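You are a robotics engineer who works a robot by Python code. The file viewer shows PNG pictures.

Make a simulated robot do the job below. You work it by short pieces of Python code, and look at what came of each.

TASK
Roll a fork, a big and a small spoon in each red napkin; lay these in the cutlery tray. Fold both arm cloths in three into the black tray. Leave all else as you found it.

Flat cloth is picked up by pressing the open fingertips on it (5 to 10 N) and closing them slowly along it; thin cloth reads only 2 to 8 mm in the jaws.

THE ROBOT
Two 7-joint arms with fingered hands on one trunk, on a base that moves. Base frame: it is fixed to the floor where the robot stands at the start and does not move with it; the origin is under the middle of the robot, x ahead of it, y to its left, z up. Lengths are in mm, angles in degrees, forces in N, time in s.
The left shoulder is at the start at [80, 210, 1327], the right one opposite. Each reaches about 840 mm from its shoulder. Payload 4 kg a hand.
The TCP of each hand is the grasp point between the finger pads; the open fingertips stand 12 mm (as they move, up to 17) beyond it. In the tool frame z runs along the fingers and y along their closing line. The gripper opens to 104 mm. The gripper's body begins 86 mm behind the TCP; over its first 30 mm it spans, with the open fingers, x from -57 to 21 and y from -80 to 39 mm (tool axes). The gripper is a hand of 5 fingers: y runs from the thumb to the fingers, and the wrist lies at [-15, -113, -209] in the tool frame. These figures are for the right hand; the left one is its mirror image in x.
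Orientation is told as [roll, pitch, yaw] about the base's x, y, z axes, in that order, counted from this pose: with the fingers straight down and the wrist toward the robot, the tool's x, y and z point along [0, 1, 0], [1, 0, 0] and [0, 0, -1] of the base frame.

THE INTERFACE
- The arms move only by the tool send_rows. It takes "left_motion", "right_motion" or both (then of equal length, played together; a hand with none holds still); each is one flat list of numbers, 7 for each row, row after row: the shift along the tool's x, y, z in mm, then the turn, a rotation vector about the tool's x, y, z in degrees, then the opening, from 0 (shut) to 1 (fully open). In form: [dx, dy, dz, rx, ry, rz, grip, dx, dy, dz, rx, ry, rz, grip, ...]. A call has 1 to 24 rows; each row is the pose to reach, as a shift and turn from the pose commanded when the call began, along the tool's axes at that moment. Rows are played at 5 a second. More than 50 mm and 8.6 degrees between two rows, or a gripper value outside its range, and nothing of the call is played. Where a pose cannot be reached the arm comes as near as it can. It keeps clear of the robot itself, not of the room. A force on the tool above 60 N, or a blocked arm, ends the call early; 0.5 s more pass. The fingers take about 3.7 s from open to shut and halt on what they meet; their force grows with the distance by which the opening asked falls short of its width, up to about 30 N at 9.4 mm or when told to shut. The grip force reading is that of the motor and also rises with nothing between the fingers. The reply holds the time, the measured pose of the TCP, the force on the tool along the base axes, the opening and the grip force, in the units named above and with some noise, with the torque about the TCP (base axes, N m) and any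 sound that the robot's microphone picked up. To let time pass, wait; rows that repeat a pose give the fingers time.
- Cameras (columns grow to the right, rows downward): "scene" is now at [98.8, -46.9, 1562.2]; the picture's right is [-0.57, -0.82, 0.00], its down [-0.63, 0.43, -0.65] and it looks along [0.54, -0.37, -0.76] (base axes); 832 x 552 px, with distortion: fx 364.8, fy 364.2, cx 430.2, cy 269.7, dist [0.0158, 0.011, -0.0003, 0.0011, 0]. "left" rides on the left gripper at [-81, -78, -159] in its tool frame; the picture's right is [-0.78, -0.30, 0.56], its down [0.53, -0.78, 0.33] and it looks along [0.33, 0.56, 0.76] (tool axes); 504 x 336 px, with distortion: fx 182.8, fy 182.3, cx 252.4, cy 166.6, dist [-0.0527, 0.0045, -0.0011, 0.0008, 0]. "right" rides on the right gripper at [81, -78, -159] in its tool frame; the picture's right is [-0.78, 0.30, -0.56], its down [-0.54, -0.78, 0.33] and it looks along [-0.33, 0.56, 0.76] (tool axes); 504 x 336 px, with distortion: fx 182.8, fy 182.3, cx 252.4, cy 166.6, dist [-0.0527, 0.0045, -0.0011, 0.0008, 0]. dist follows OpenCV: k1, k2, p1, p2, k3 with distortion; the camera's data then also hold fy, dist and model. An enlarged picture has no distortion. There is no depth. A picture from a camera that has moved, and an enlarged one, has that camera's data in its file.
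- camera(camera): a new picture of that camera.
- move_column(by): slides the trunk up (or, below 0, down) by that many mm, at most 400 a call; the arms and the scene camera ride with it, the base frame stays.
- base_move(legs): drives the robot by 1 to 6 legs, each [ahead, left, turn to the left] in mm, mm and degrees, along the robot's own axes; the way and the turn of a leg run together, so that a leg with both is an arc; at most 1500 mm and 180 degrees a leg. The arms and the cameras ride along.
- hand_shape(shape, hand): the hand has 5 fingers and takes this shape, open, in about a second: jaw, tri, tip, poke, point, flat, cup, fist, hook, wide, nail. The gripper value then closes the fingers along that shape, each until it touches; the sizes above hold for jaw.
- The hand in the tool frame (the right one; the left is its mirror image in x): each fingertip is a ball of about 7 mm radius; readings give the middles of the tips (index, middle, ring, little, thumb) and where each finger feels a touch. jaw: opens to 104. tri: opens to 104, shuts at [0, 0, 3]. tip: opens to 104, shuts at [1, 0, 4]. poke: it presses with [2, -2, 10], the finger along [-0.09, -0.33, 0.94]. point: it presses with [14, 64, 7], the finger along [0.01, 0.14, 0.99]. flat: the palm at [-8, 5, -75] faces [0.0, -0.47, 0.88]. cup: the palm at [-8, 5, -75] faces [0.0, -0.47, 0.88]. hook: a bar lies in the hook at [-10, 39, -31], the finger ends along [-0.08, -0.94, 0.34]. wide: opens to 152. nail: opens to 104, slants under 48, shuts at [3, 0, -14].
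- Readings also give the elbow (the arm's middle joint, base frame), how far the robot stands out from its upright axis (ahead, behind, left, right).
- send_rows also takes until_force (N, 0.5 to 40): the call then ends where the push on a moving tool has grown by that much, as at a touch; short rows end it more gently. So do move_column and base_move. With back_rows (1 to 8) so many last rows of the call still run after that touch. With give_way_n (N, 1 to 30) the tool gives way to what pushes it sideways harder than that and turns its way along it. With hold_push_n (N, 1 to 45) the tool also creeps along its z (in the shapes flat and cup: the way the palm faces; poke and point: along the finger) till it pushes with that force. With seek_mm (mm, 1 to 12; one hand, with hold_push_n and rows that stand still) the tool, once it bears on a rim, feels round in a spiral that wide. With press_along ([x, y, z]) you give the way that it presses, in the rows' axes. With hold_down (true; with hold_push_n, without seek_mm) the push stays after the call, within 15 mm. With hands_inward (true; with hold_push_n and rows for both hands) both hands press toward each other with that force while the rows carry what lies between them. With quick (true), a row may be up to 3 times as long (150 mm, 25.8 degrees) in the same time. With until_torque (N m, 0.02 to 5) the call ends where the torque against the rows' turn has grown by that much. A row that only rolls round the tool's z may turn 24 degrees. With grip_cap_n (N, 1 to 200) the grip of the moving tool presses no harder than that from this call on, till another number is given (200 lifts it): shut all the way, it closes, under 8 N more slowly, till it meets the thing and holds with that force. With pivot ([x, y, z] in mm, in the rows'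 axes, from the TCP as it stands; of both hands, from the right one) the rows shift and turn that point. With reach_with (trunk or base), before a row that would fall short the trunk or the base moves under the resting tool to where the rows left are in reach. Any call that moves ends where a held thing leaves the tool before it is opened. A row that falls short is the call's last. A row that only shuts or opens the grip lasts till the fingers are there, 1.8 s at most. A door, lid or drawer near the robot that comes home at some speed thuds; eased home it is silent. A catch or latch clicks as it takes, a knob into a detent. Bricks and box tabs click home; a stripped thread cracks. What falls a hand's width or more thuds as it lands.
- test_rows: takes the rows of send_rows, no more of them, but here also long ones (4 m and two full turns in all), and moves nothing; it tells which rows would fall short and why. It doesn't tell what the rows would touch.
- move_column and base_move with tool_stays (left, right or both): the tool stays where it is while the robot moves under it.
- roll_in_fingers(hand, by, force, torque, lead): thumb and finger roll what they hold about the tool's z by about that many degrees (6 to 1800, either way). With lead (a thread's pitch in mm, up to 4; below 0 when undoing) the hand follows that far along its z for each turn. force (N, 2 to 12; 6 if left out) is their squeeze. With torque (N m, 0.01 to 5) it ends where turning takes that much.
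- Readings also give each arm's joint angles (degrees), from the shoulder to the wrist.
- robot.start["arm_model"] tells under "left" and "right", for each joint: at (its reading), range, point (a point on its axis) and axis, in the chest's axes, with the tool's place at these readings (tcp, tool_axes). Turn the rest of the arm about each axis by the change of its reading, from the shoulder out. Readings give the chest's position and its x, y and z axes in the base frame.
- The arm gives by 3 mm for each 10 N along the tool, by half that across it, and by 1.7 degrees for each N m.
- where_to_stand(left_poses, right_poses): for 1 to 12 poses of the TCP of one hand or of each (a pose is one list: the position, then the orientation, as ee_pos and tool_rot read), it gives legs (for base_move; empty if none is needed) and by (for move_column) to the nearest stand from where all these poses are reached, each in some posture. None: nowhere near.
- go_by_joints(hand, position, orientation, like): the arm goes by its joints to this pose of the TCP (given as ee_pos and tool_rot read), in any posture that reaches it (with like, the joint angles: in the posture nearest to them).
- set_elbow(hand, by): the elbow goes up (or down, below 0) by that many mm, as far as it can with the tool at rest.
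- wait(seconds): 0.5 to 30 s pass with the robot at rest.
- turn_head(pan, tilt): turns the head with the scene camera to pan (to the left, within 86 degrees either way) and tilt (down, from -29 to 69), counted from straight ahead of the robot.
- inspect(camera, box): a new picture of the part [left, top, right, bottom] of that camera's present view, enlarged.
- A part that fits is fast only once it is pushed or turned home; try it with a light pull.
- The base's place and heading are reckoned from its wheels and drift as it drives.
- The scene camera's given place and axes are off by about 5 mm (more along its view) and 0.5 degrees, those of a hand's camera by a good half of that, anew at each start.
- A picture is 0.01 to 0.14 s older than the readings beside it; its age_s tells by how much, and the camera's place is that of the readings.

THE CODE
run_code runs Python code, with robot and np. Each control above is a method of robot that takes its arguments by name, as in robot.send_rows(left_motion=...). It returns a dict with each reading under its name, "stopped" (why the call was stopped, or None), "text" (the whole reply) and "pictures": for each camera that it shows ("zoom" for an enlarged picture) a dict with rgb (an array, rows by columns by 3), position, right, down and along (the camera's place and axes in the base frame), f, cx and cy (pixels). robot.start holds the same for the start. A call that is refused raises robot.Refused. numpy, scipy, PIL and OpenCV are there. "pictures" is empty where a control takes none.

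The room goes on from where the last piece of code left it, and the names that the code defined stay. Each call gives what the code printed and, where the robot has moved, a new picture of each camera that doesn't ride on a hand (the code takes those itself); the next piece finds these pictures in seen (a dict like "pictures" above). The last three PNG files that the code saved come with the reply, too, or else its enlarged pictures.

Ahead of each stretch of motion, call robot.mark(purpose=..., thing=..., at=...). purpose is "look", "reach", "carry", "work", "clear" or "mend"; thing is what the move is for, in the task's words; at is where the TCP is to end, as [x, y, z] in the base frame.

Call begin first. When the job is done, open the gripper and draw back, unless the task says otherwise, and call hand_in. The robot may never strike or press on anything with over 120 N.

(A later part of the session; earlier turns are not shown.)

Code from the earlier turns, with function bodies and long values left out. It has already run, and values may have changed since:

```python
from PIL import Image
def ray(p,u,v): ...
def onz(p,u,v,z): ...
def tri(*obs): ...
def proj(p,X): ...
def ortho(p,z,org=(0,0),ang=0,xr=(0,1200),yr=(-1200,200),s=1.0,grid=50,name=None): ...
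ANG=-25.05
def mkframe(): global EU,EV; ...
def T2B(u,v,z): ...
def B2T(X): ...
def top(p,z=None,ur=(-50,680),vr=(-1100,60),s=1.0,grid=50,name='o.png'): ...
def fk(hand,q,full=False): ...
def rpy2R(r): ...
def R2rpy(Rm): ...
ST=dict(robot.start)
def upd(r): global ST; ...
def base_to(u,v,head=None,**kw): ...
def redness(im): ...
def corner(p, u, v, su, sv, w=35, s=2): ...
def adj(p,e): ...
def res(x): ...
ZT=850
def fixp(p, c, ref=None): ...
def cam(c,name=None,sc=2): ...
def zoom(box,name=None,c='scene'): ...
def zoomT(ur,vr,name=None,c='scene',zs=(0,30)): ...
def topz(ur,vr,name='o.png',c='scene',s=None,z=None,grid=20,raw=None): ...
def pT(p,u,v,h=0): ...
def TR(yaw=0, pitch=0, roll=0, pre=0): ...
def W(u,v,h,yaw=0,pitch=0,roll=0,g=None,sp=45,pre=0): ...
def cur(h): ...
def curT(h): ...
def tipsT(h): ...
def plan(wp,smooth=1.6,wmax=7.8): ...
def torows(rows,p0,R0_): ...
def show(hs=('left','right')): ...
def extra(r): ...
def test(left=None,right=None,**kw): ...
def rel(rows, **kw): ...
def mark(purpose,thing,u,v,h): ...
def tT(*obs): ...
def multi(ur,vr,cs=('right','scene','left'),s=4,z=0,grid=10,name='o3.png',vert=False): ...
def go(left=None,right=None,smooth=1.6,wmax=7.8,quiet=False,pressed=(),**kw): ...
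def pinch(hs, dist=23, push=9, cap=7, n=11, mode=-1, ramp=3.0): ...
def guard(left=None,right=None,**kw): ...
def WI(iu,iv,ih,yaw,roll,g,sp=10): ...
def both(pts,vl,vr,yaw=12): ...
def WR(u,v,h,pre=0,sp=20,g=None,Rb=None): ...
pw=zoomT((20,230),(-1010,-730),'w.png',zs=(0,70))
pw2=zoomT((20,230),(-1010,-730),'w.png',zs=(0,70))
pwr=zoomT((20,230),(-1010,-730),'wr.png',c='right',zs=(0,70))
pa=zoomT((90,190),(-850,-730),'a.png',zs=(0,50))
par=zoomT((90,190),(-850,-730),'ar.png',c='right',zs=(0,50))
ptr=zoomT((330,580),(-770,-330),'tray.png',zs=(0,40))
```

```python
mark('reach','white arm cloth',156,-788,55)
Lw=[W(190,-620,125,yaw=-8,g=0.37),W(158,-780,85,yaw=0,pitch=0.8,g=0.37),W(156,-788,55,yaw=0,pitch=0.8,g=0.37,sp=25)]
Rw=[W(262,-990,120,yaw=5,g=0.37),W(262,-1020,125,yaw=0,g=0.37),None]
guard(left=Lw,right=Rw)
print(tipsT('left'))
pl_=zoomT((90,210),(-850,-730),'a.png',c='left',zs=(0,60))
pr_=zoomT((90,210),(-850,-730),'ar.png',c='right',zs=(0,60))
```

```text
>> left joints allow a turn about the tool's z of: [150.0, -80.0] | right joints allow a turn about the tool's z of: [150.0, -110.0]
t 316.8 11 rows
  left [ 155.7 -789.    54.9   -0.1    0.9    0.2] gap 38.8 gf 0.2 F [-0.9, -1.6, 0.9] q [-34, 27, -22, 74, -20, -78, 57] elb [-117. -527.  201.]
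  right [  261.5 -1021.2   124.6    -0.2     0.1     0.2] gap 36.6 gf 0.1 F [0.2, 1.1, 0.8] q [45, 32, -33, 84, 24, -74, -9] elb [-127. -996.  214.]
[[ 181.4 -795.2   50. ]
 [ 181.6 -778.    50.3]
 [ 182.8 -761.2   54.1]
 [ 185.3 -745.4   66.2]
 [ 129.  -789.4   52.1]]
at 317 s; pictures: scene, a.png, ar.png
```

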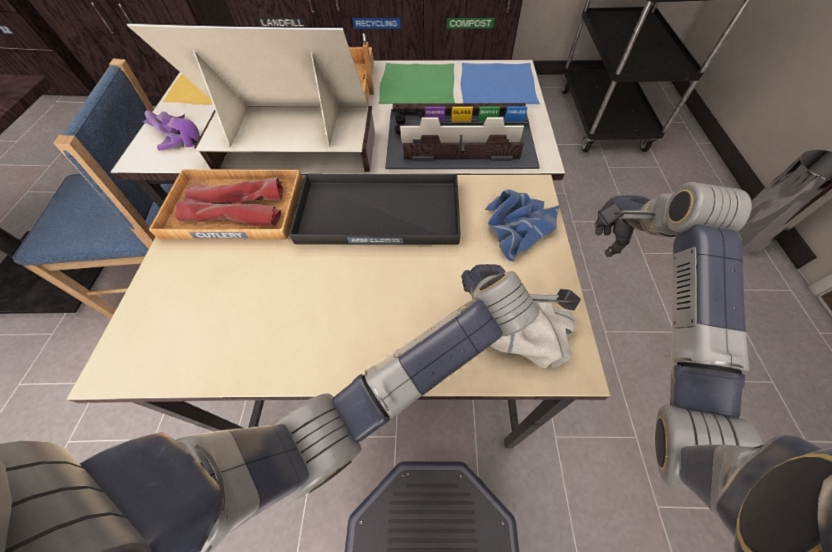

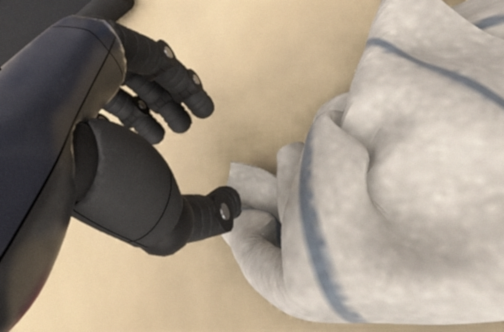

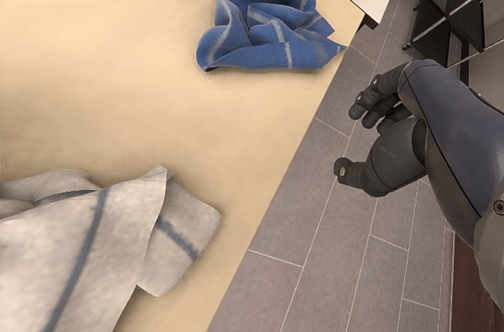

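```python
pb2=zoomT((270,540),(-1030,-790),'b.png',zs=(0,60))
pbr2=zoomT((270,540),(-1030,-790),None,c='right',zs=(0,60))
mark('reach','white arm cloth',157,-788,13)
go(left=[W(157,-788,13,yaw=0,pitch=0.8,sp=15)])
print(tipsT('left'))
pl_=zoomT((110,200),(-830,-750),'a.png',c='left',zs=(0,30))
```

```text
>> left joints allow a turn about the tool's z of: [140.0, -70.0]
t 318.2 5 rows
  left [ 157.2 -788.8   12.9    0.1    0.7    0.1] gap 38.8 gf 0.0 F [-0.8, -0.8, 1.8] q [-34, 25, -23, 68, -22, -71, 61] elb [-123. -524.  199.]
[[ 182.9 -795.     8.1]
 [ 183.  -777.8    8.4]
 [ 184.1 -760.9   12.1]
 [ 186.5 -745.1   24.2]
 [ 130.5 -789.4   10. ]]
at 318 s; pictures: scene, b.png, a.png
```

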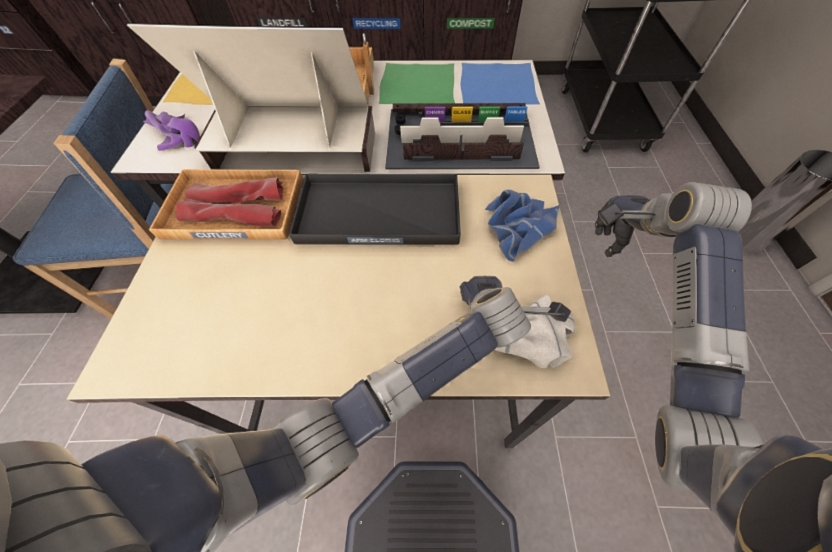

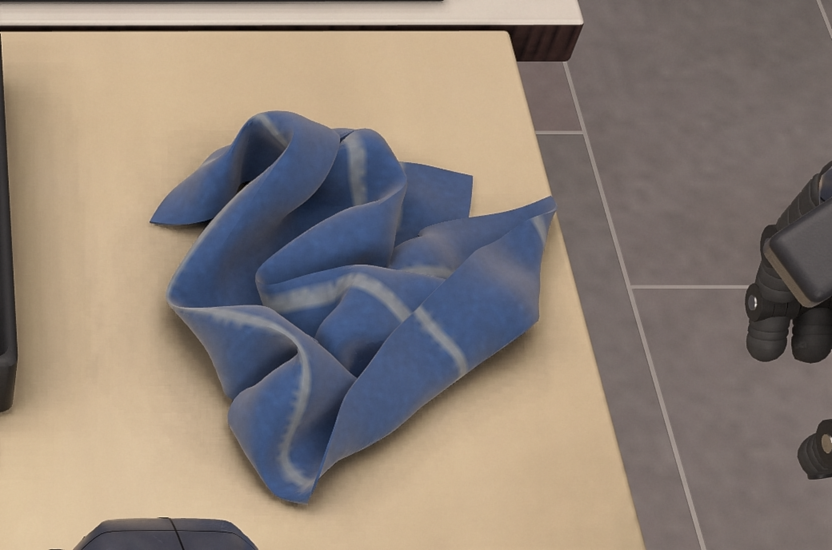

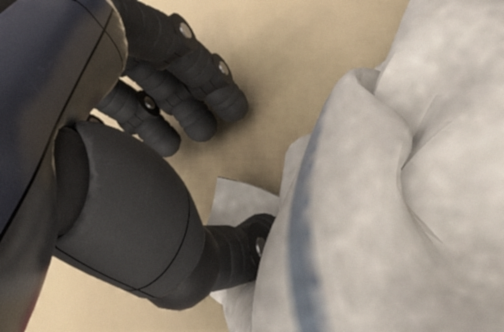

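```python
for h in (0,8,16,24): print(h,pT(pl_,217,177,h))
print(ST['text'])
```

```text
0 [ 160.9 -773.2  850. ]
8 [ 157.1 -777.7  858. ]
16 [ 153.4 -782.2  866. ]
24 [ 149.6 -786.7  874. ]
clock: 318.2
left_ee_pos: [486.0, -742.2, 862.9]
left_tool_rot: [0.1, 0.7, -24.9]
left_wrist_force: [-0.8, -0.8, 1.8]
left_torque: [0.16, 0.18, 0.11]
left_finger_gap: 38.8
left_finger_force: 0.0
left_shape: jaw
left_fingertips: [[-6.2, 25.8, 4.5], [11.0, 25.9, 4.2], [27.9, 27.0, 0.5], [43.7, 29.3, -11.6], [-0.5, -26.7, 3.2]]
left_joint angles: [-34.5, 25.4, -22.7, 67.6, -21.7, -71.4, 60.6]
left_elbow: [344.0, -384.0, 1049.0]
right_ee_pos: [481.9, -997.0, 974.6]
right_tool_rot: [0.2, 0.1, -25.2]
right_wrist_force: [0.1, 1.0, 0.9]
right_torque: [-0.16, 0.18, -0.18]
right_finger_gap: 36.6
right_finger_force: 0.0
right_shape: jaw
right_fingertips: [[6.0, 26.1, 4.3], [-11.0, 26.1, 3.7], [-28.2, 25.8, 0.0], [-42.8, 27.8, -12.0], [-0.1, -27.0, 3.0]]
right_joint angles: [44.7, 31.8, -33.2, 83.8, 23.8, -73.7, -9.1]
right_elbow: [141.0, -810.0, 1064.0]
left joints allow a turn about the tool's z of: [140.0, -70.0]
trunk travel left (down, up): [-703.0, 137.0]
robot x, y, heading: [120.8, -447.2, -25.2]
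stands out: [620.0, 270.0, 300.0, 410.0]
chest position: [121.4, -449.6, 1327.5]
chest axes: [[0.9044, -0.4267, -0.0021], [0.4267, 0.9044, 0.0012], [0.0014, -0.002, 1.0]]
head pan, tilt: [0.0, 56.1]
at 318 s; pictures: none, as the robot has not moved
```

```python
mark('reach','white arm cloth',136,-788,12)
pinch(('left',),mode=-1,dist=21,n=10,ramp=1,push=7,cap=10)
print(tipsT('left'))
pl_=zoomT((110,200),(-830,-750),'a.png',c='left',zs=(0,30))
```

```text
>> left_mean force: [-1.28, -0.95, 3.89] | right_mean force: [0.2, 1.04, 0.85] | left joints allow a turn about the tool's z of: [140.0, -70.0]
t 318.9
  left [ 157.6 -789.2   12.5    0.1    0.7   -0.1] gap 38.8 gf 0.0 F [-1.8, -1.0, 7.3] q [-34, 25, -23, 67, -22, -71, 61] elb [-122. -524.  199.]
  >> left joints allow a turn about the tool's z of: [140.0, -80.0]
  left [ 137.9 -788.9   12.8    0.3    1.4    0.1] gap 0.0 gf 10.0 F [1.1, -2.5, 5.5] q [-36, 23, -23, 70, -22, -74, 62] elb [-132. -520.  195.]
left [[-7.0, 2.1, 3.7], [11.7, 1.1, 5.0], [27.9, -1.0, -0.4], [42.1, 1.5, -12.5], [0.4, -7.7, 2.8]]
[[ 139.9 -795.9    9. ]
 [ 138.8 -777.2    7.8]
 [ 136.8 -761.    13.3]
 [ 139.5 -746.8   25.3]
 [ 130.1 -788.5   10.2]]
at 321 s; pictures: scene, a.png
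```

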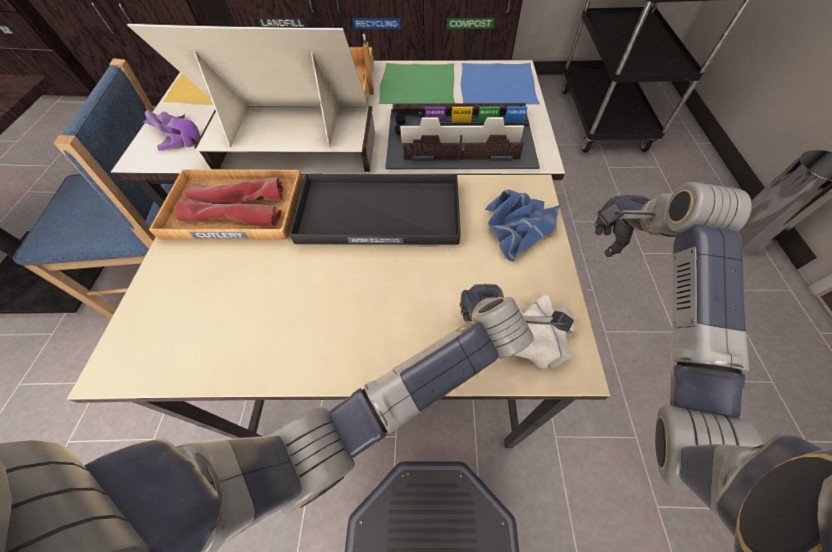

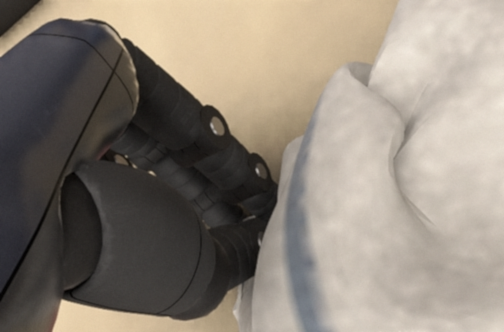

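```python
mark('carry','white arm cloth',140,-760,110)
go(left=[W(138,-785,50,yaw=0,pitch=0,sp=20),W(140,-760,110,yaw=0,pitch=-5,sp=35)],pressed=('left',),grip_cap_n=12)
print(ST['left_fingertips'])
pl_=cam('left','a.png')
```

```text
>> left joints allow a turn about the tool's z of: [230.0, -140.0]
t 323.2 6 rows
  left [ 138.3 -759.4  109.    -0.1   -5.2    0.1] gap 0.0 gf 11.9 F [-1.9, -0.8, -2.7] q [-33, 20, -23, 91, -26, -85, 53] elb [-141. -507.  190.]
[[-6.6, 1.2, 3.0], [10.7, 0.4, 5.0], [27.9, -1.0, -0.4], [42.1, 1.5, -12.5], [0.4, -7.7, 2.8]]
at 323 s; pictures: scene, a.png
```

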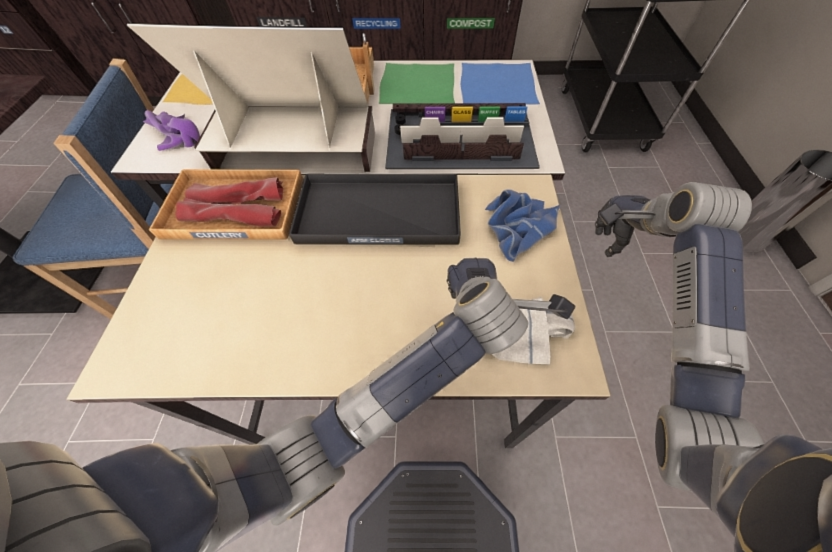

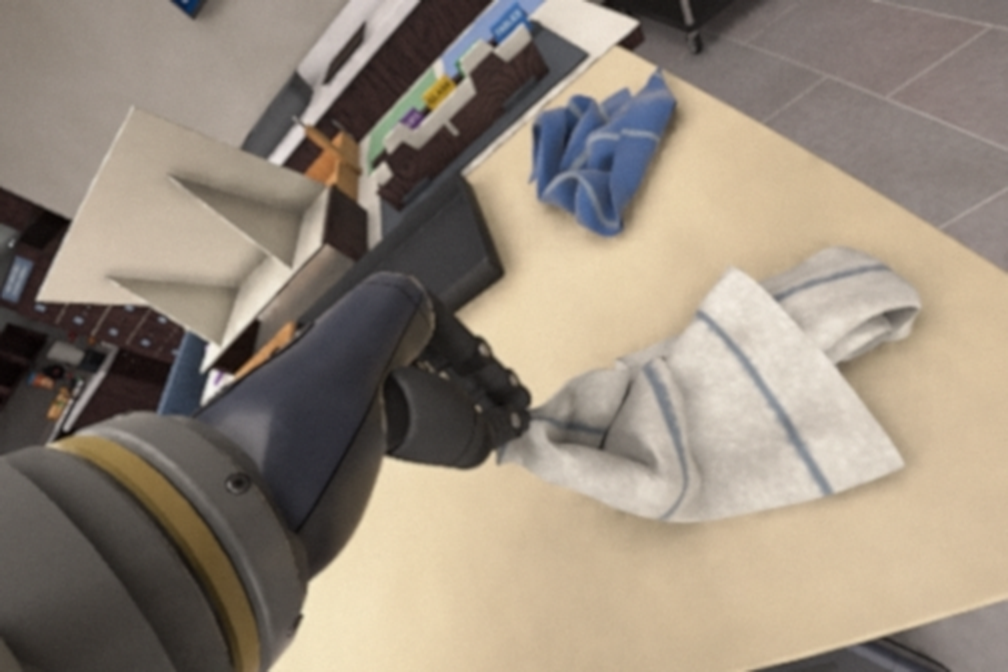

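```python
Lw=[W(150,-700,250,yaw=-5,pitch=-25,sp=42),W(170,-600,400,yaw=-15,pitch=-50,sp=42)]
test(left=Lw)
mark('carry','white arm cloth',170,-600,400)
guard(left=Lw)
print(ST['left_fingertips'])
pl_=cam('left','a.png')
ps_=zoomT((60,260),(-850,-500),'s.png',zs=(0,400))
```

```text
10 rows: every row is in reach
left fingertips at the last pose, as now bent (base frame): [[576.0, -582.0, 1248.0], [588.0, -569.0, 1246.0], [595.0, -554.0, 1248.0], [599.0, -538.0, 1258.0], [576.0, -574.0, 1241.0]]
  >> left joints allow a turn about the tool's z of: [250.0, -200.0]
t 326.6 10 rows
  left [ 169.9 -599.3  398.7  -14.7  -50.    -0.4] gap 0.0 gf 11.8 F [-2.9, -1.6, -1.7] q [-7, 11, -13, 138, -5, -62, 5] elb [-180. -467.  179.]
[[-4.6, -0.6, 3.3], [9.3, -0.9, 3.9], [27.9, -1.0, -0.4], [42.1, 1.5, -12.5], [1.0, -7.8, 3.7]]
at 327 s; pictures: scene, a.png, s.png
```

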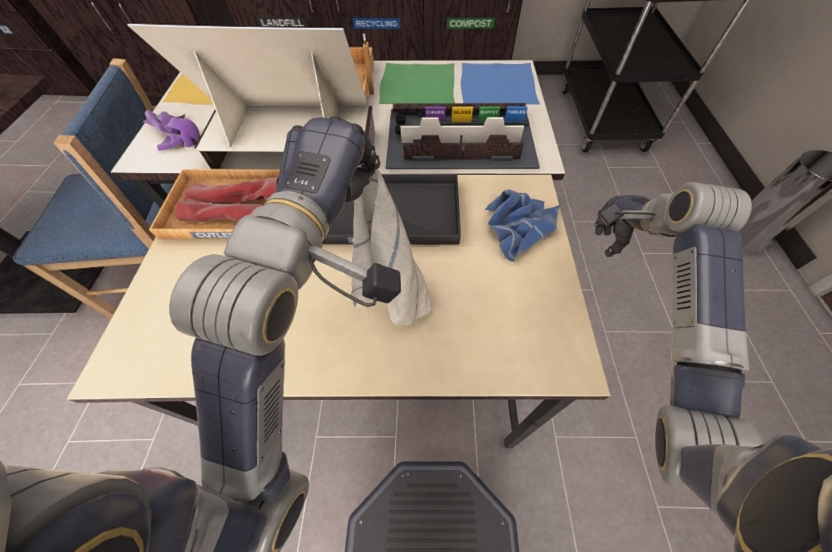

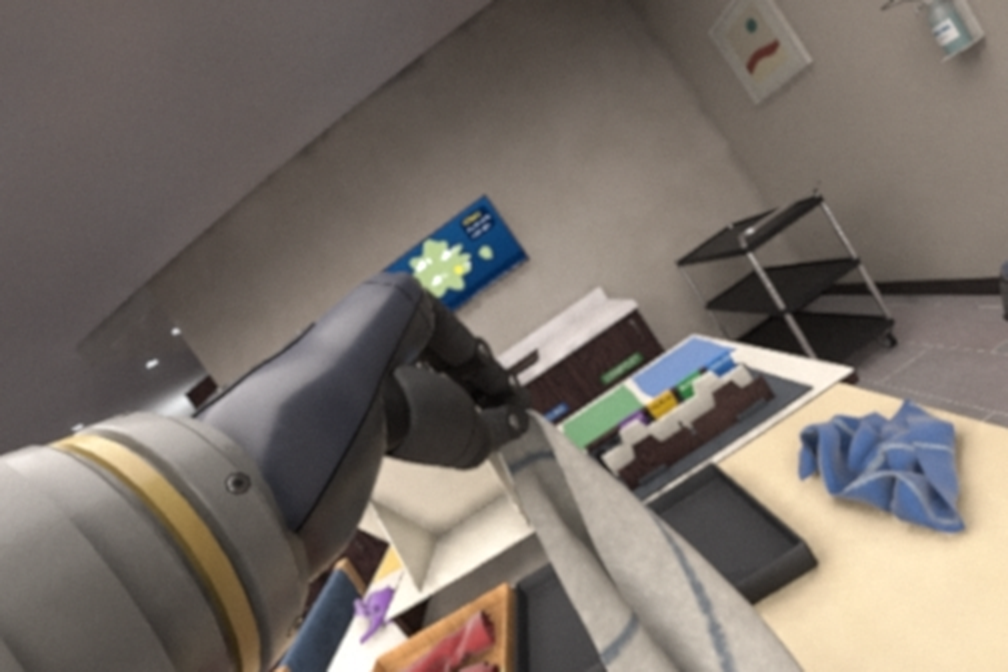

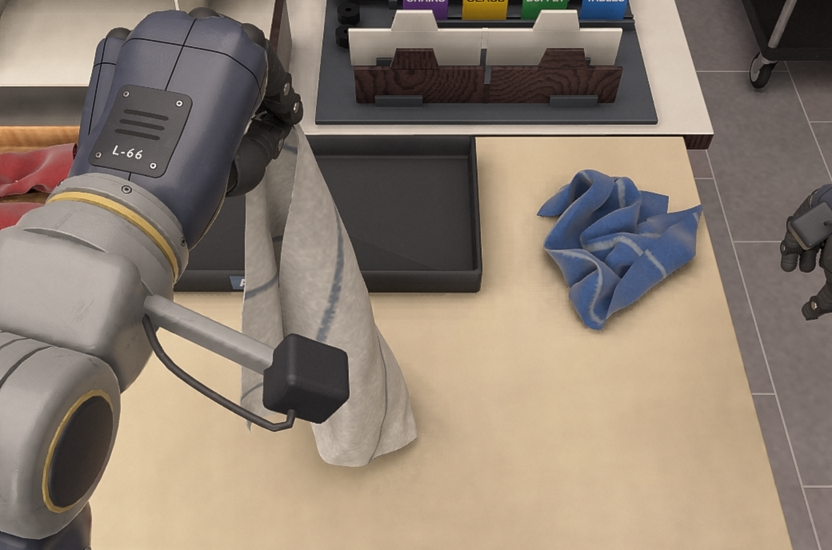

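```python
pl_=zoom((200,160,320,260),'a.png',c='left')
ps_=zoom((335,235,455,335),'s.png')
pr_=cam('right','r.png')
```

```text
at 330 s; pictures: a.png, s.png, r.png
```

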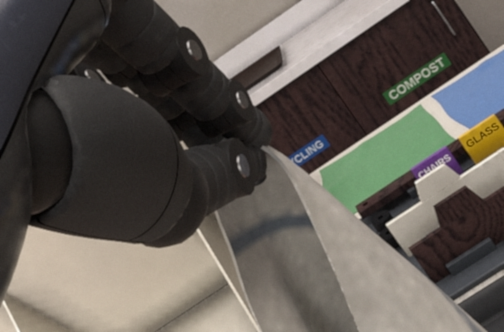

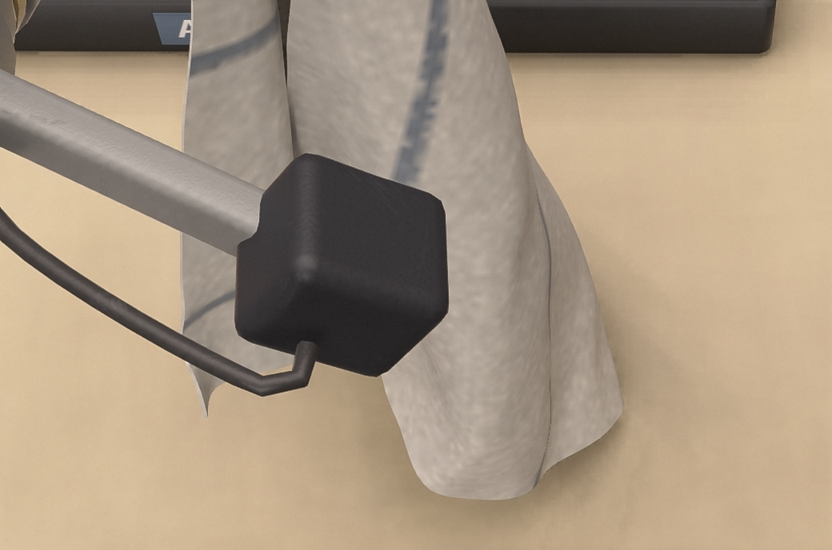

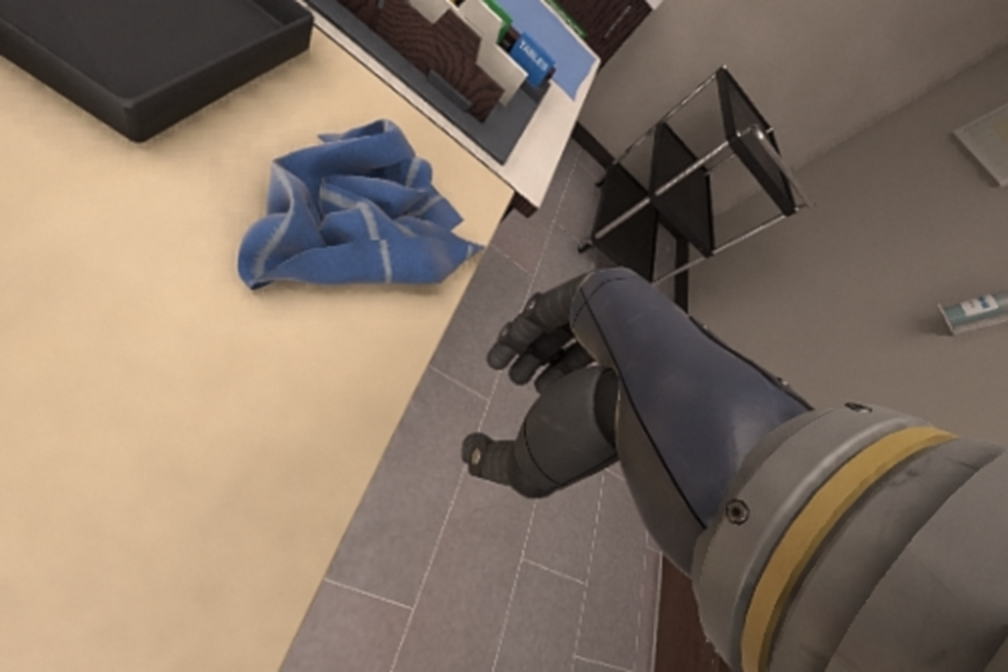

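```python
for h in (0,60,100,140,180): print(h,'C',pT(ps_,207,415,h).round(),' D',pT(ps_,540,485,h).round(),' E',pT(ps_,622,412,h).round(), 'F',pT(ps_,430,490,h).round())
show()
```

```text
0 C [ 169. -518.  850.]  D [ 139. -648.  850.]  E [ 170. -679.  850.] F [ 137. -606.  850.]
60 C [ 138. -531.  910.]  D [ 111. -650.  910.]  E [ 139. -678.  910.] F [ 109. -612.  910.]
100 C [ 118. -540.  950.]  D [  92. -651.  950.]  E [ 119. -678.  950.] F [  91. -616.  950.]
140 C [  97. -549.  990.]  D [  74. -653.  990.]  E [  98. -678.  990.] F [  72. -619.  990.]
180 C [  77. -558. 1030.]  D [  55. -654. 1030.]  E [  78. -677. 1030.] F [  53. -623. 1030.]
  left [ 169.9 -599.3  398.7  -14.7  -50.    -0.4] gap 0.0 gf 11.8 F [-2.9, -1.6, -1.7] q [-7, 11, -13, 138, -5, -62, 5] elb [-180. -467.  179.]
  right [  261.5 -1021.    124.6    -0.2     0.1     0.2] gap 36.6 gf 0.0 F [-0.2, 1.2, 1.3] q [45, 32, -33, 84, 24, -74, -9] elb [-127. -996.  214.]
at 330 s; pictures: none, as the robot has not moved
```

```python
ps0=ps_;L0=curT('left')
Lw=[W(215,-600,460,yaw=-20,pitch=-52,sp=30),W(250,-600,510,yaw=-25,pitch=-55,sp=30)]
Rw=[W(200,-920,170,yaw=20,pitch=-20,g=0.5),W(135,-810,220,yaw=42,pitch=-45,g=0.6)]
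test(left=Lw,right=Rw)
mark('reach','white arm cloth',135,-810,220)
guard(left=Lw,right=Rw)
print(ST['left_fingertips'])
pr_=cam('right','r.png')
ps_=zoomT((150,330),(-750,-450),'s.png',zs=(0,450))
```

```text
10 rows: every row is in reach
left fingertips at the last pose, as now bent (base frame): [[647.0, -614.0, 1358.0], [659.0, -605.0, 1357.0], [671.0, -591.0, 1360.0], [677.0, -576.0, 1369.0], [649.0, -607.0, 1352.0]]
right fingertips at the last pose, as now bent (base frame): [[474.0, -740.0, 1085.0], [479.0, -756.0, 1085.0], [482.0, -774.0, 1088.0], [479.0, -790.0, 1098.0], [440.0, -757.0, 1048.0]]
  >> left joints allow a turn about the tool's z of: [210.0, -160.0] | right joints allow a turn about the tool's z of: [40.0, -280.0]
t 332.9 10 rows
  left [ 250.3 -598.8  509.8  -24.9  -55.1   -0. ] gap 0.0 gf 11.9 F [-2.8, -1.4, -1.3] q [1, 43, -6, 120, 23, -71, -3] elb [ -28. -461.  245.]
  right [ 134.6 -810.8  219.4   42.1  -44.8    0. ] gap 62.3 gf 0.1 F [-2.3, -0.3, -2.0] q [58, -11, -30, 116, 71, -76, -71] elb [-268. -828.  186.]
[[-4.6, -0.6, 3.3], [9.3, -0.9, 3.9], [27.9, -1.0, -0.4], [42.1, 1.5, -12.5], [1.9, -8.5, 2.6]]
at 334 s; pictures: scene, r.png, s.png
```

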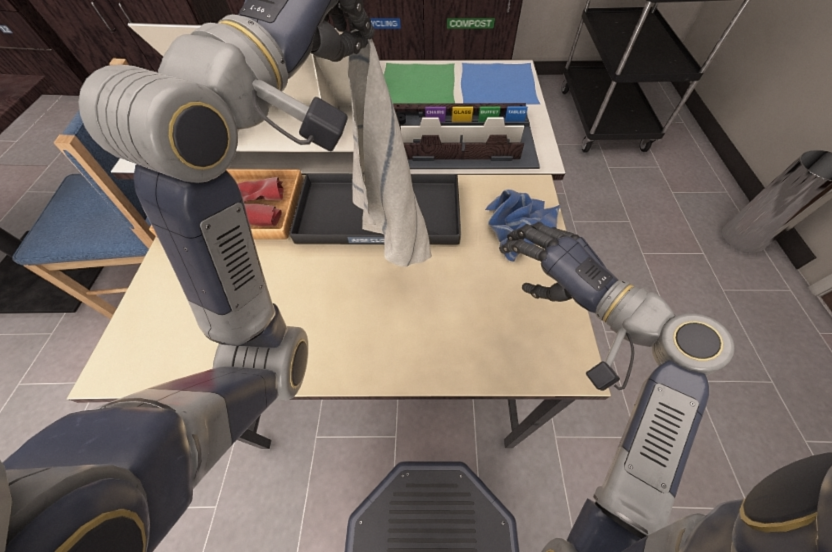

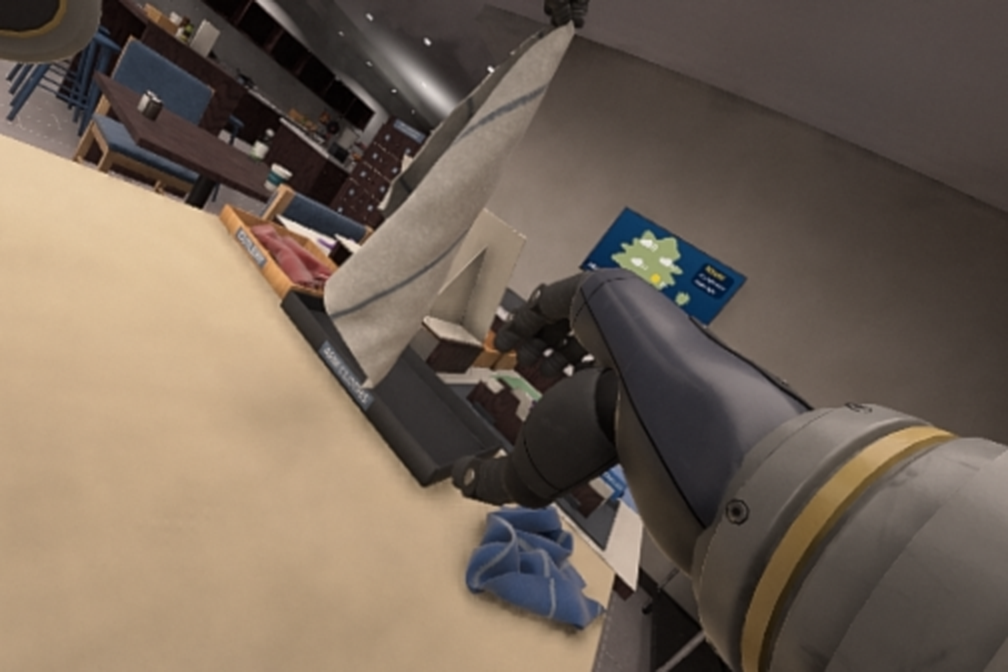

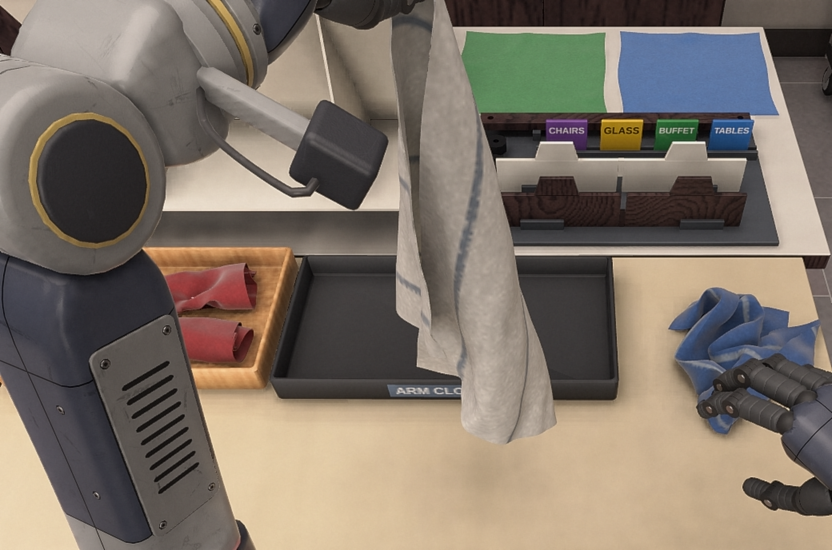

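```python
ps_=zoom((330,160,470,275),'s.png')
pr_=zoom((130,50,280,210),'r.png',c='right')
im=Image.open('r.png');im.resize((im.width*2,im.height*2),Image.LANCZOS).save('r.png');print(im.size)
```

```text
(504, 332)
at 336 s; pictures: s.png, r.png
```

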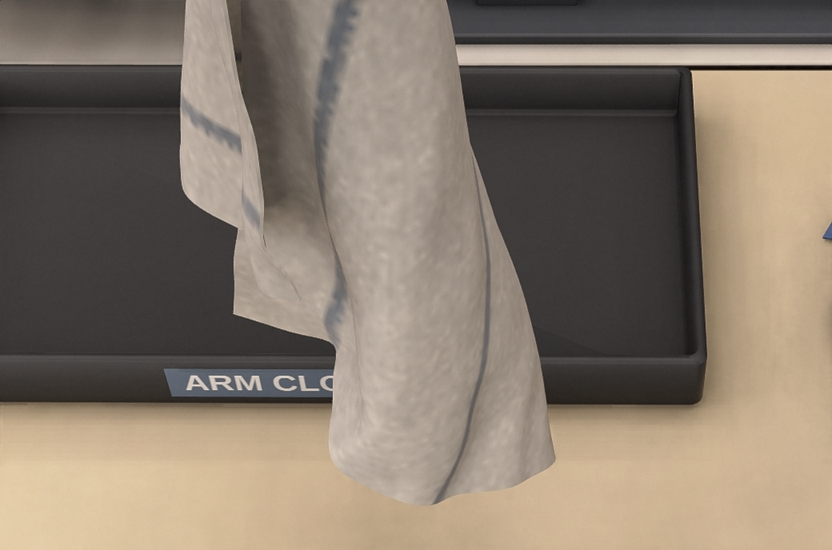

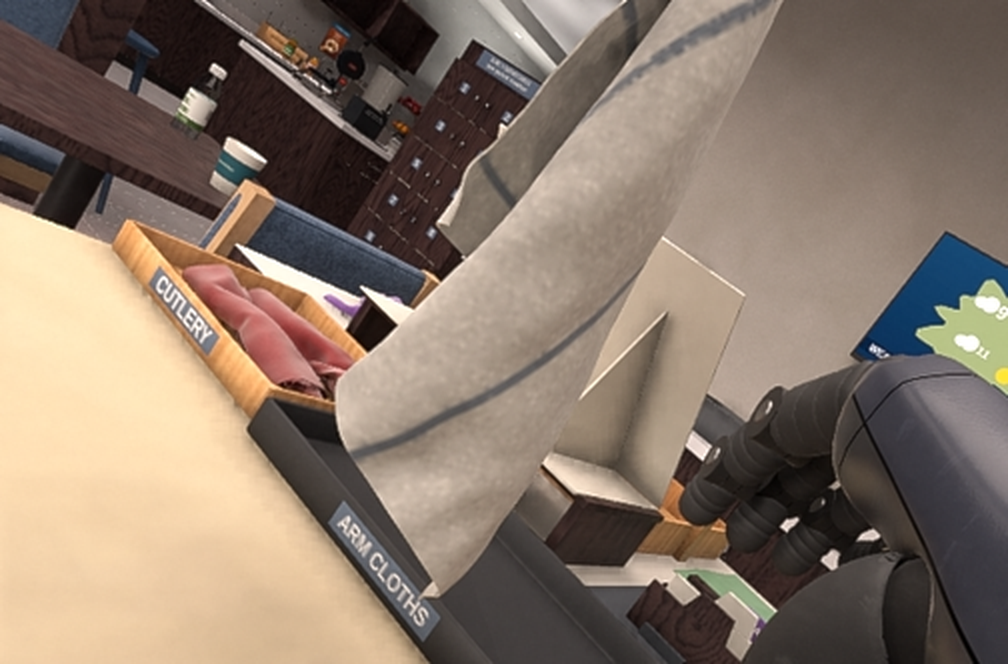

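```python
A=curT('left')[:3]
for n,a,b in (('C',(264,246),(438,224)),('D',(555,460),(425,596)),('stripe',(437,503),(350,456))):
    X,e=tT((ps_,*a),(pr_,b[0]/2,b[1]/2));print(n,X,e,np.linalg.norm(X-A))
for h in (100,140,180,220): X=pT(ps_,234,313,h)-[0,0,ZT];print(h,X,np.linalg.norm(X-A))
```

```text
C [ 213.4 -570.   252.4] [5.6, 5.6] 261.6269000948437
D [ 235.4 -670.2  102.5] [2.1, 2.1] 413.78924806188974
stripe [ 186.  -626.7  147.1] [0.5, 0.5] 369.4401013255446
100 [ 319.9 -528.5  100. ] 421.56124003652275
140 [ 285.8 -538.2  140. ] 376.4145532064944
180 [ 251.7 -547.8  180. ] 333.7196729072686
220 [ 217.7 -557.4  220. ] 294.5447194573335
at 336 s; pictures: none, as the robot has not moved
```

```python
for yw,v0 in ((25,-540),(35,-520),(45,-480)):
    Lw=[W(190,-560,470,yaw=yw-20,pitch=-52,sp=30),W(140,v0,420,yaw=yw,pitch=-50,sp=30),W(200,v0+105,300,yaw=yw,pitch=-35,sp=30),W(280,v0+245,130,yaw=yw-10,pitch=-10,sp=30)]
    test(left=Lw)
```

```text
22 rows: every row is in reach
left fingertips at the last pose, as now bent (base frame): [[805.0, -352.0, 978.0], [807.0, -337.0, 977.0], [810.0, -319.0, 981.0], [813.0, -306.0, 993.0], [798.0, -344.0, 976.0]]
23 rows: every row is in reach
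left fingertips at the last pose, as now bent (base frame): [[814.0, -334.0, 978.0], [814.0, -319.0, 977.0], [814.0, -301.0, 981.0], [814.0, -287.0, 993.0], [806.0, -327.0, 976.0]]
26 rows: every row is in reach
left fingertips at the last pose, as now bent (base frame): [[832.0, -298.0, 978.0], [830.0, -283.0, 977.0], [826.0, -265.0, 981.0], [824.0, -252.0, 993.0], [823.0, -292.0, 976.0]]
at 336 s; pictures: scene
```

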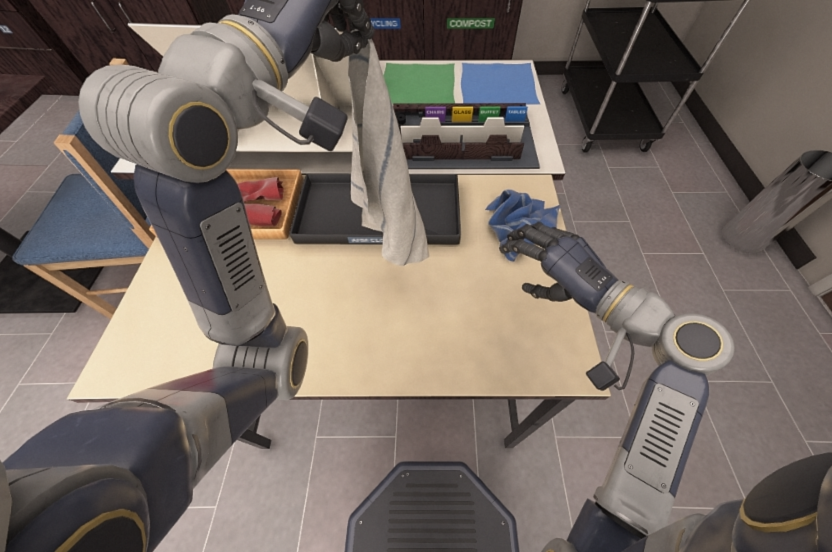

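```python
Lw=[W(215,-580,480,yaw=10,pitch=-53,sp=30),W(170,-540,440,yaw=38,pitch=-50,sp=30)]
Rw=[W(135,-810,200,yaw=35,pitch=-35,g=0.45),W(130,-800,180,yaw=30,pitch=-30,g=0.37)]
mark('carry','white arm cloth',170,-540,440)
guard(left=Lw,right=Rw)
print(ST['left_fingertips'])
pr_=zoomT((80,250),(-640,-440),'r.png',c='right',zs=(0,300))
ps_=zoomT((80,250),(-640,-440),'s.png',zs=(0,300))
```

```text
>> left joints allow a turn about the tool's z of: [80.0, -150.0] | right joints allow a turn about the tool's z of: [10.0, -290.0]
t 338.3 10 rows
  left [ 169.2 -540.4  440.2   37.9  -50.2    0.1] gap 0.0 gf 12.1 F [-1.5, -2.4, -0.2] q [-26, 36, -24, 117, -76, -102, 32] elb [ -69. -531.  225.]
  right [ 129.7 -799.6  179.7   30.2  -30.2   -0.1] gap 39.1 gf 0.0 F [-1.6, 0.1, -1.4] q [55, -20, -37, 123, 43, -66, -59] elb [-297. -797.  201.]
[[-4.6, -0.6, 3.3], [10.3, -2.0, 4.8], [27.9, -1.0, -0.4], [42.1, 1.5, -12.5], [0.5, -9.3, 2.8]]
at 339 s; pictures: scene, r.png, s.png
```

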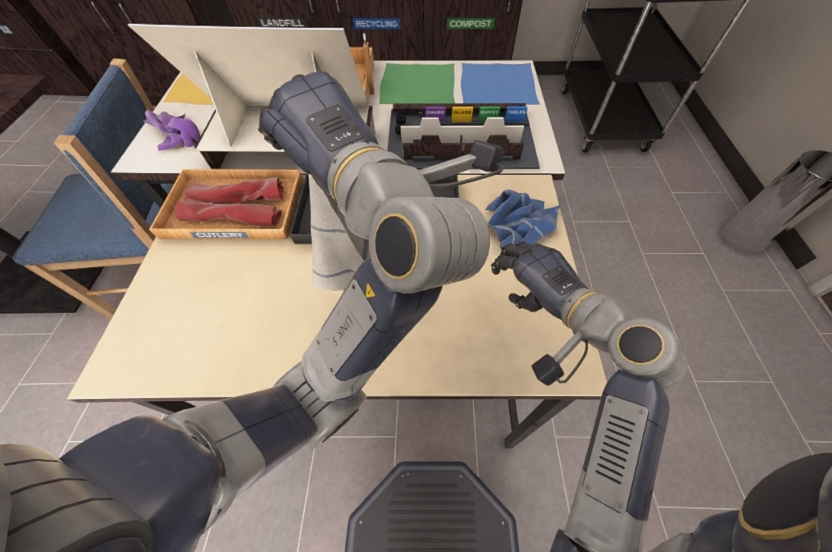

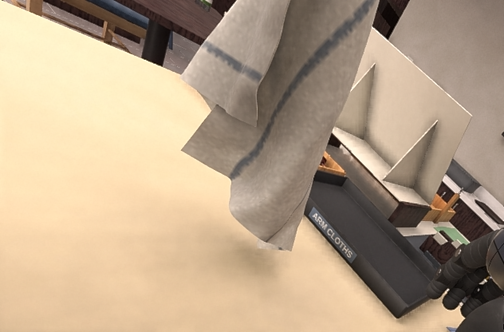

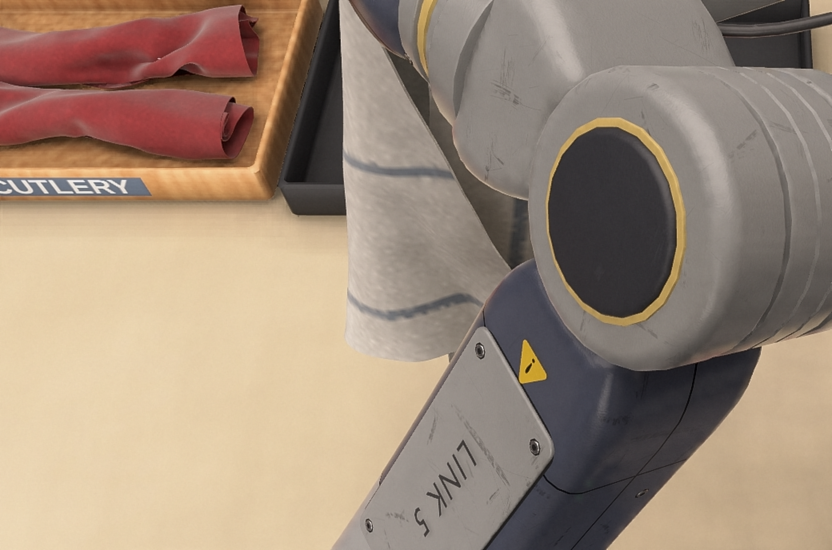

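```python
Lw=[W(195,-495,390,yaw=38,pitch=-47,sp=30),W(250,-405,290,yaw=35,pitch=-35,sp=32),W(300,-320,190,yaw=25,pitch=-20,sp=32)]
mark('work','white arm cloth',300,-320,190)
guard(left=Lw)
print(ST['left_fingertips'])
pr_=zoomT((80,330),(-700,-350),'r.png',c='right',zs=(0,60))
ps_=zoomT((80,330),(-700,-350),'s.png',zs=(0,60))
```

```text
>> left joints allow a turn about the tool's z of: [190.0, -170.0]
t 342.1 13 rows
  left [ 299.3 -319.7  189.2   25.2  -19.7   -0.2] gap 0.0 gf 12.0 F [-1.8, -1.2, -0.6] q [13, 24, 1, 94, -11, -61, 11] elb [-121. -444.  195.]
[[-4.6, -0.6, 3.3], [10.7, -0.5, 4.8], [27.9, -1.0, -0.4], [42.1, 1.5, -12.5], [0.8, -8.1, 3.0]]
at 342 s; pictures: scene, r.png, s.png
```

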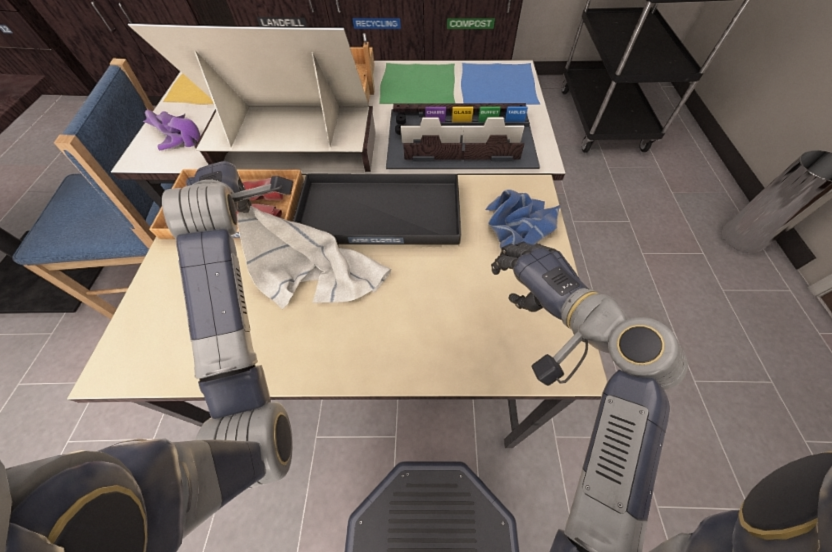

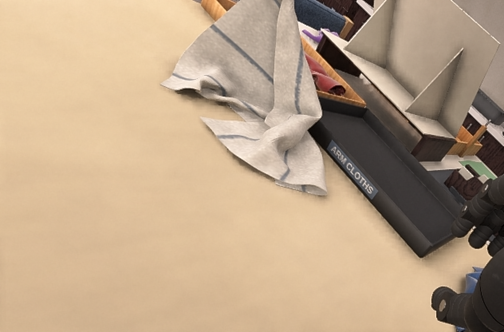

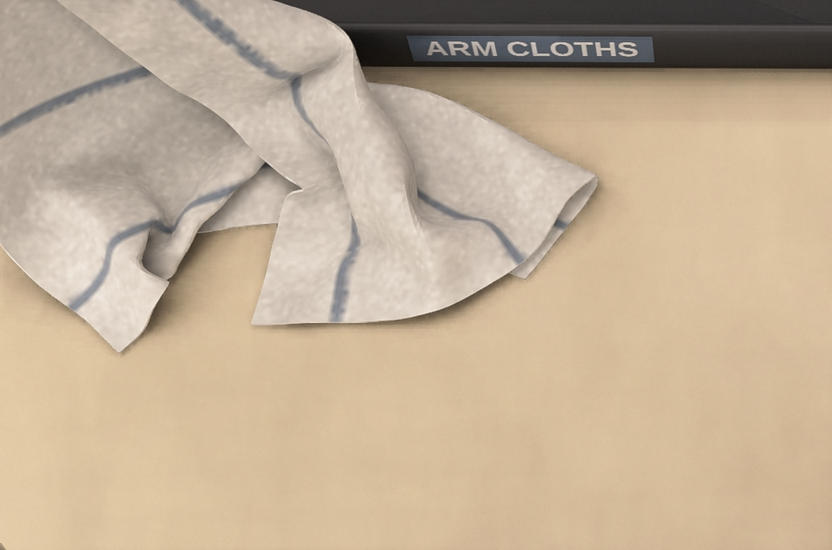

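```python
print('B',tT((ps_,252,324),(pr_,201,118)))
print('stripe end',tT((ps_,337,321),(pr_,217,136)))
print('C',tT((ps_,120,351),(pr_,161,84)))
ps=multi((140,300),(-580,-420),cs=('scene','right'),s=4,z=2,grid=20)
```

```text
B (array([ 189.5, -419.4,    0.3]), [1.3, 1.3])
stripe end (array([ 186.9, -462.5,    6.4]), [0.5, 0.5])
C (array([ 172.9, -359.4,    3.3]), [1.1, 1.1])
cams [array([-187.9, -671.1,  696.4]), array([ -42. , -805.6,  280.2])]
at 342 s; pictures: o3.png
```

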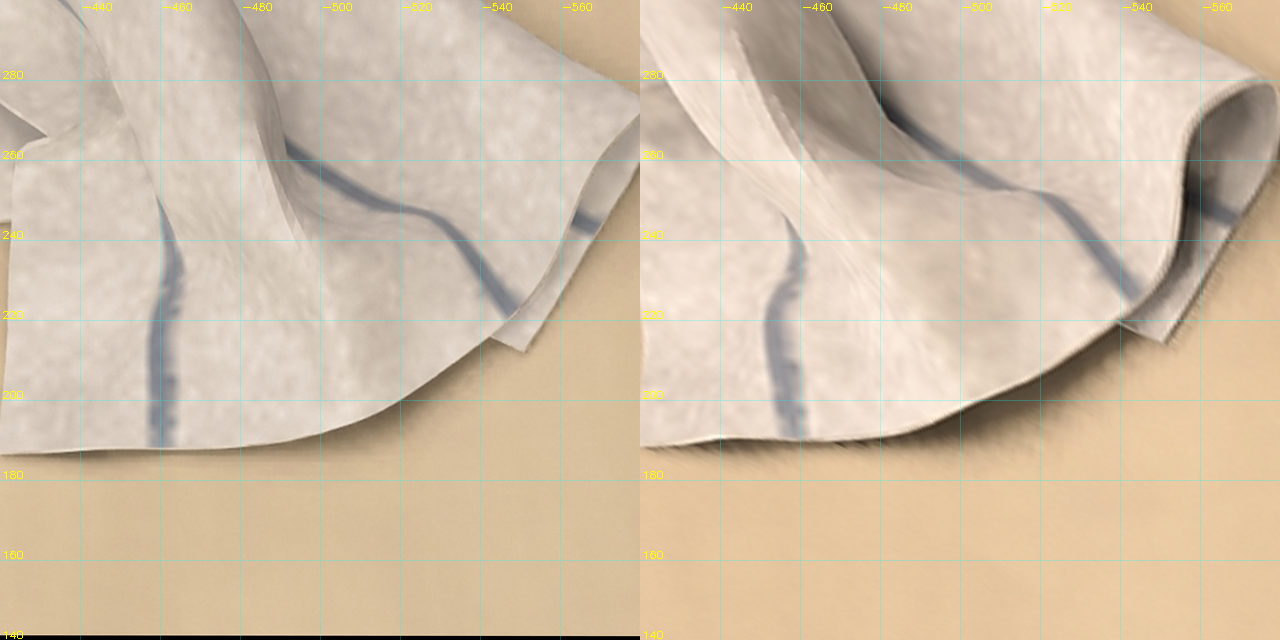

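```python
mark('reach','white arm cloth',190,-520,110)
base_to(-300,-546,head=ANG,tool_stays='left')
show()
Lw=[W(280,-250,130,yaw=5,pitch=-10,sp=30),W(255,-185,75,yaw=-12,pitch=0,sp=30)]
Rw=[W(160,-610,150,yaw=18,pitch=-15,g=0.36),W(190,-520,100,yaw=5,pitch=0,g=0.36)]
guard(left=Lw,right=Rw)
print(ST['left_fingertips'])
pr_=zoomT((120,330),(-560,-330),'r.png',c='right',zs=(0,30))
ps_=zoomT((120,330),(-560,-250),'s.png',zs=(0,30))
```

```text
base [-302.7 -544.9    0. ] -25.3 None
  left [ 300.5 -319.2  188.7   25.4  -19.8   -0.1] gap 0.0 gf 12.3 F [-1.1, -0.4, -0.6] q [-3, 23, -6, 95, -28, -69, 33] elb [-123. -338.  193.]
  right [ 129.9 -667.1  179.8   30.5  -30.2   -0.1] gap 39.1 gf 0.0 F [-0.9, 1.4, -0.9] q [55, -20, -37, 123, 43, -66, -59] elb [-298. -666.  201.]
  >> left joints allow a turn about the tool's z of: [80.0, -160.0] | right joints allow a turn about the tool's z of: [130.0, -170.0]
t 348.7 8 rows
  left [ 254.8 -185.7   75.5  -12.1   -0.1    0. ] gap 0.0 gf 12.1 F [-0.6, -0.6, -1.1] q [26, 28, 1, 75, 23, -73, -40] elb [-112. -282.  202.]
  right [ 190.2 -519.9  100.7    5.    -0.2    0.1] gap 38.8 gf 0.0 F [-0.6, 0.7, 1.1] q [8, 33, -62, 89, 0, -81, 52] elb [ -68. -795.  221.]
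[[-4.6, -0.6, 3.3], [11.0, 1.5, 5.0], [27.9, -1.0, -0.4], [42.1, 1.5, -12.5], [4.2, -7.6, 3.2]]
at 349 s; pictures: scene, r.png, s.png
```

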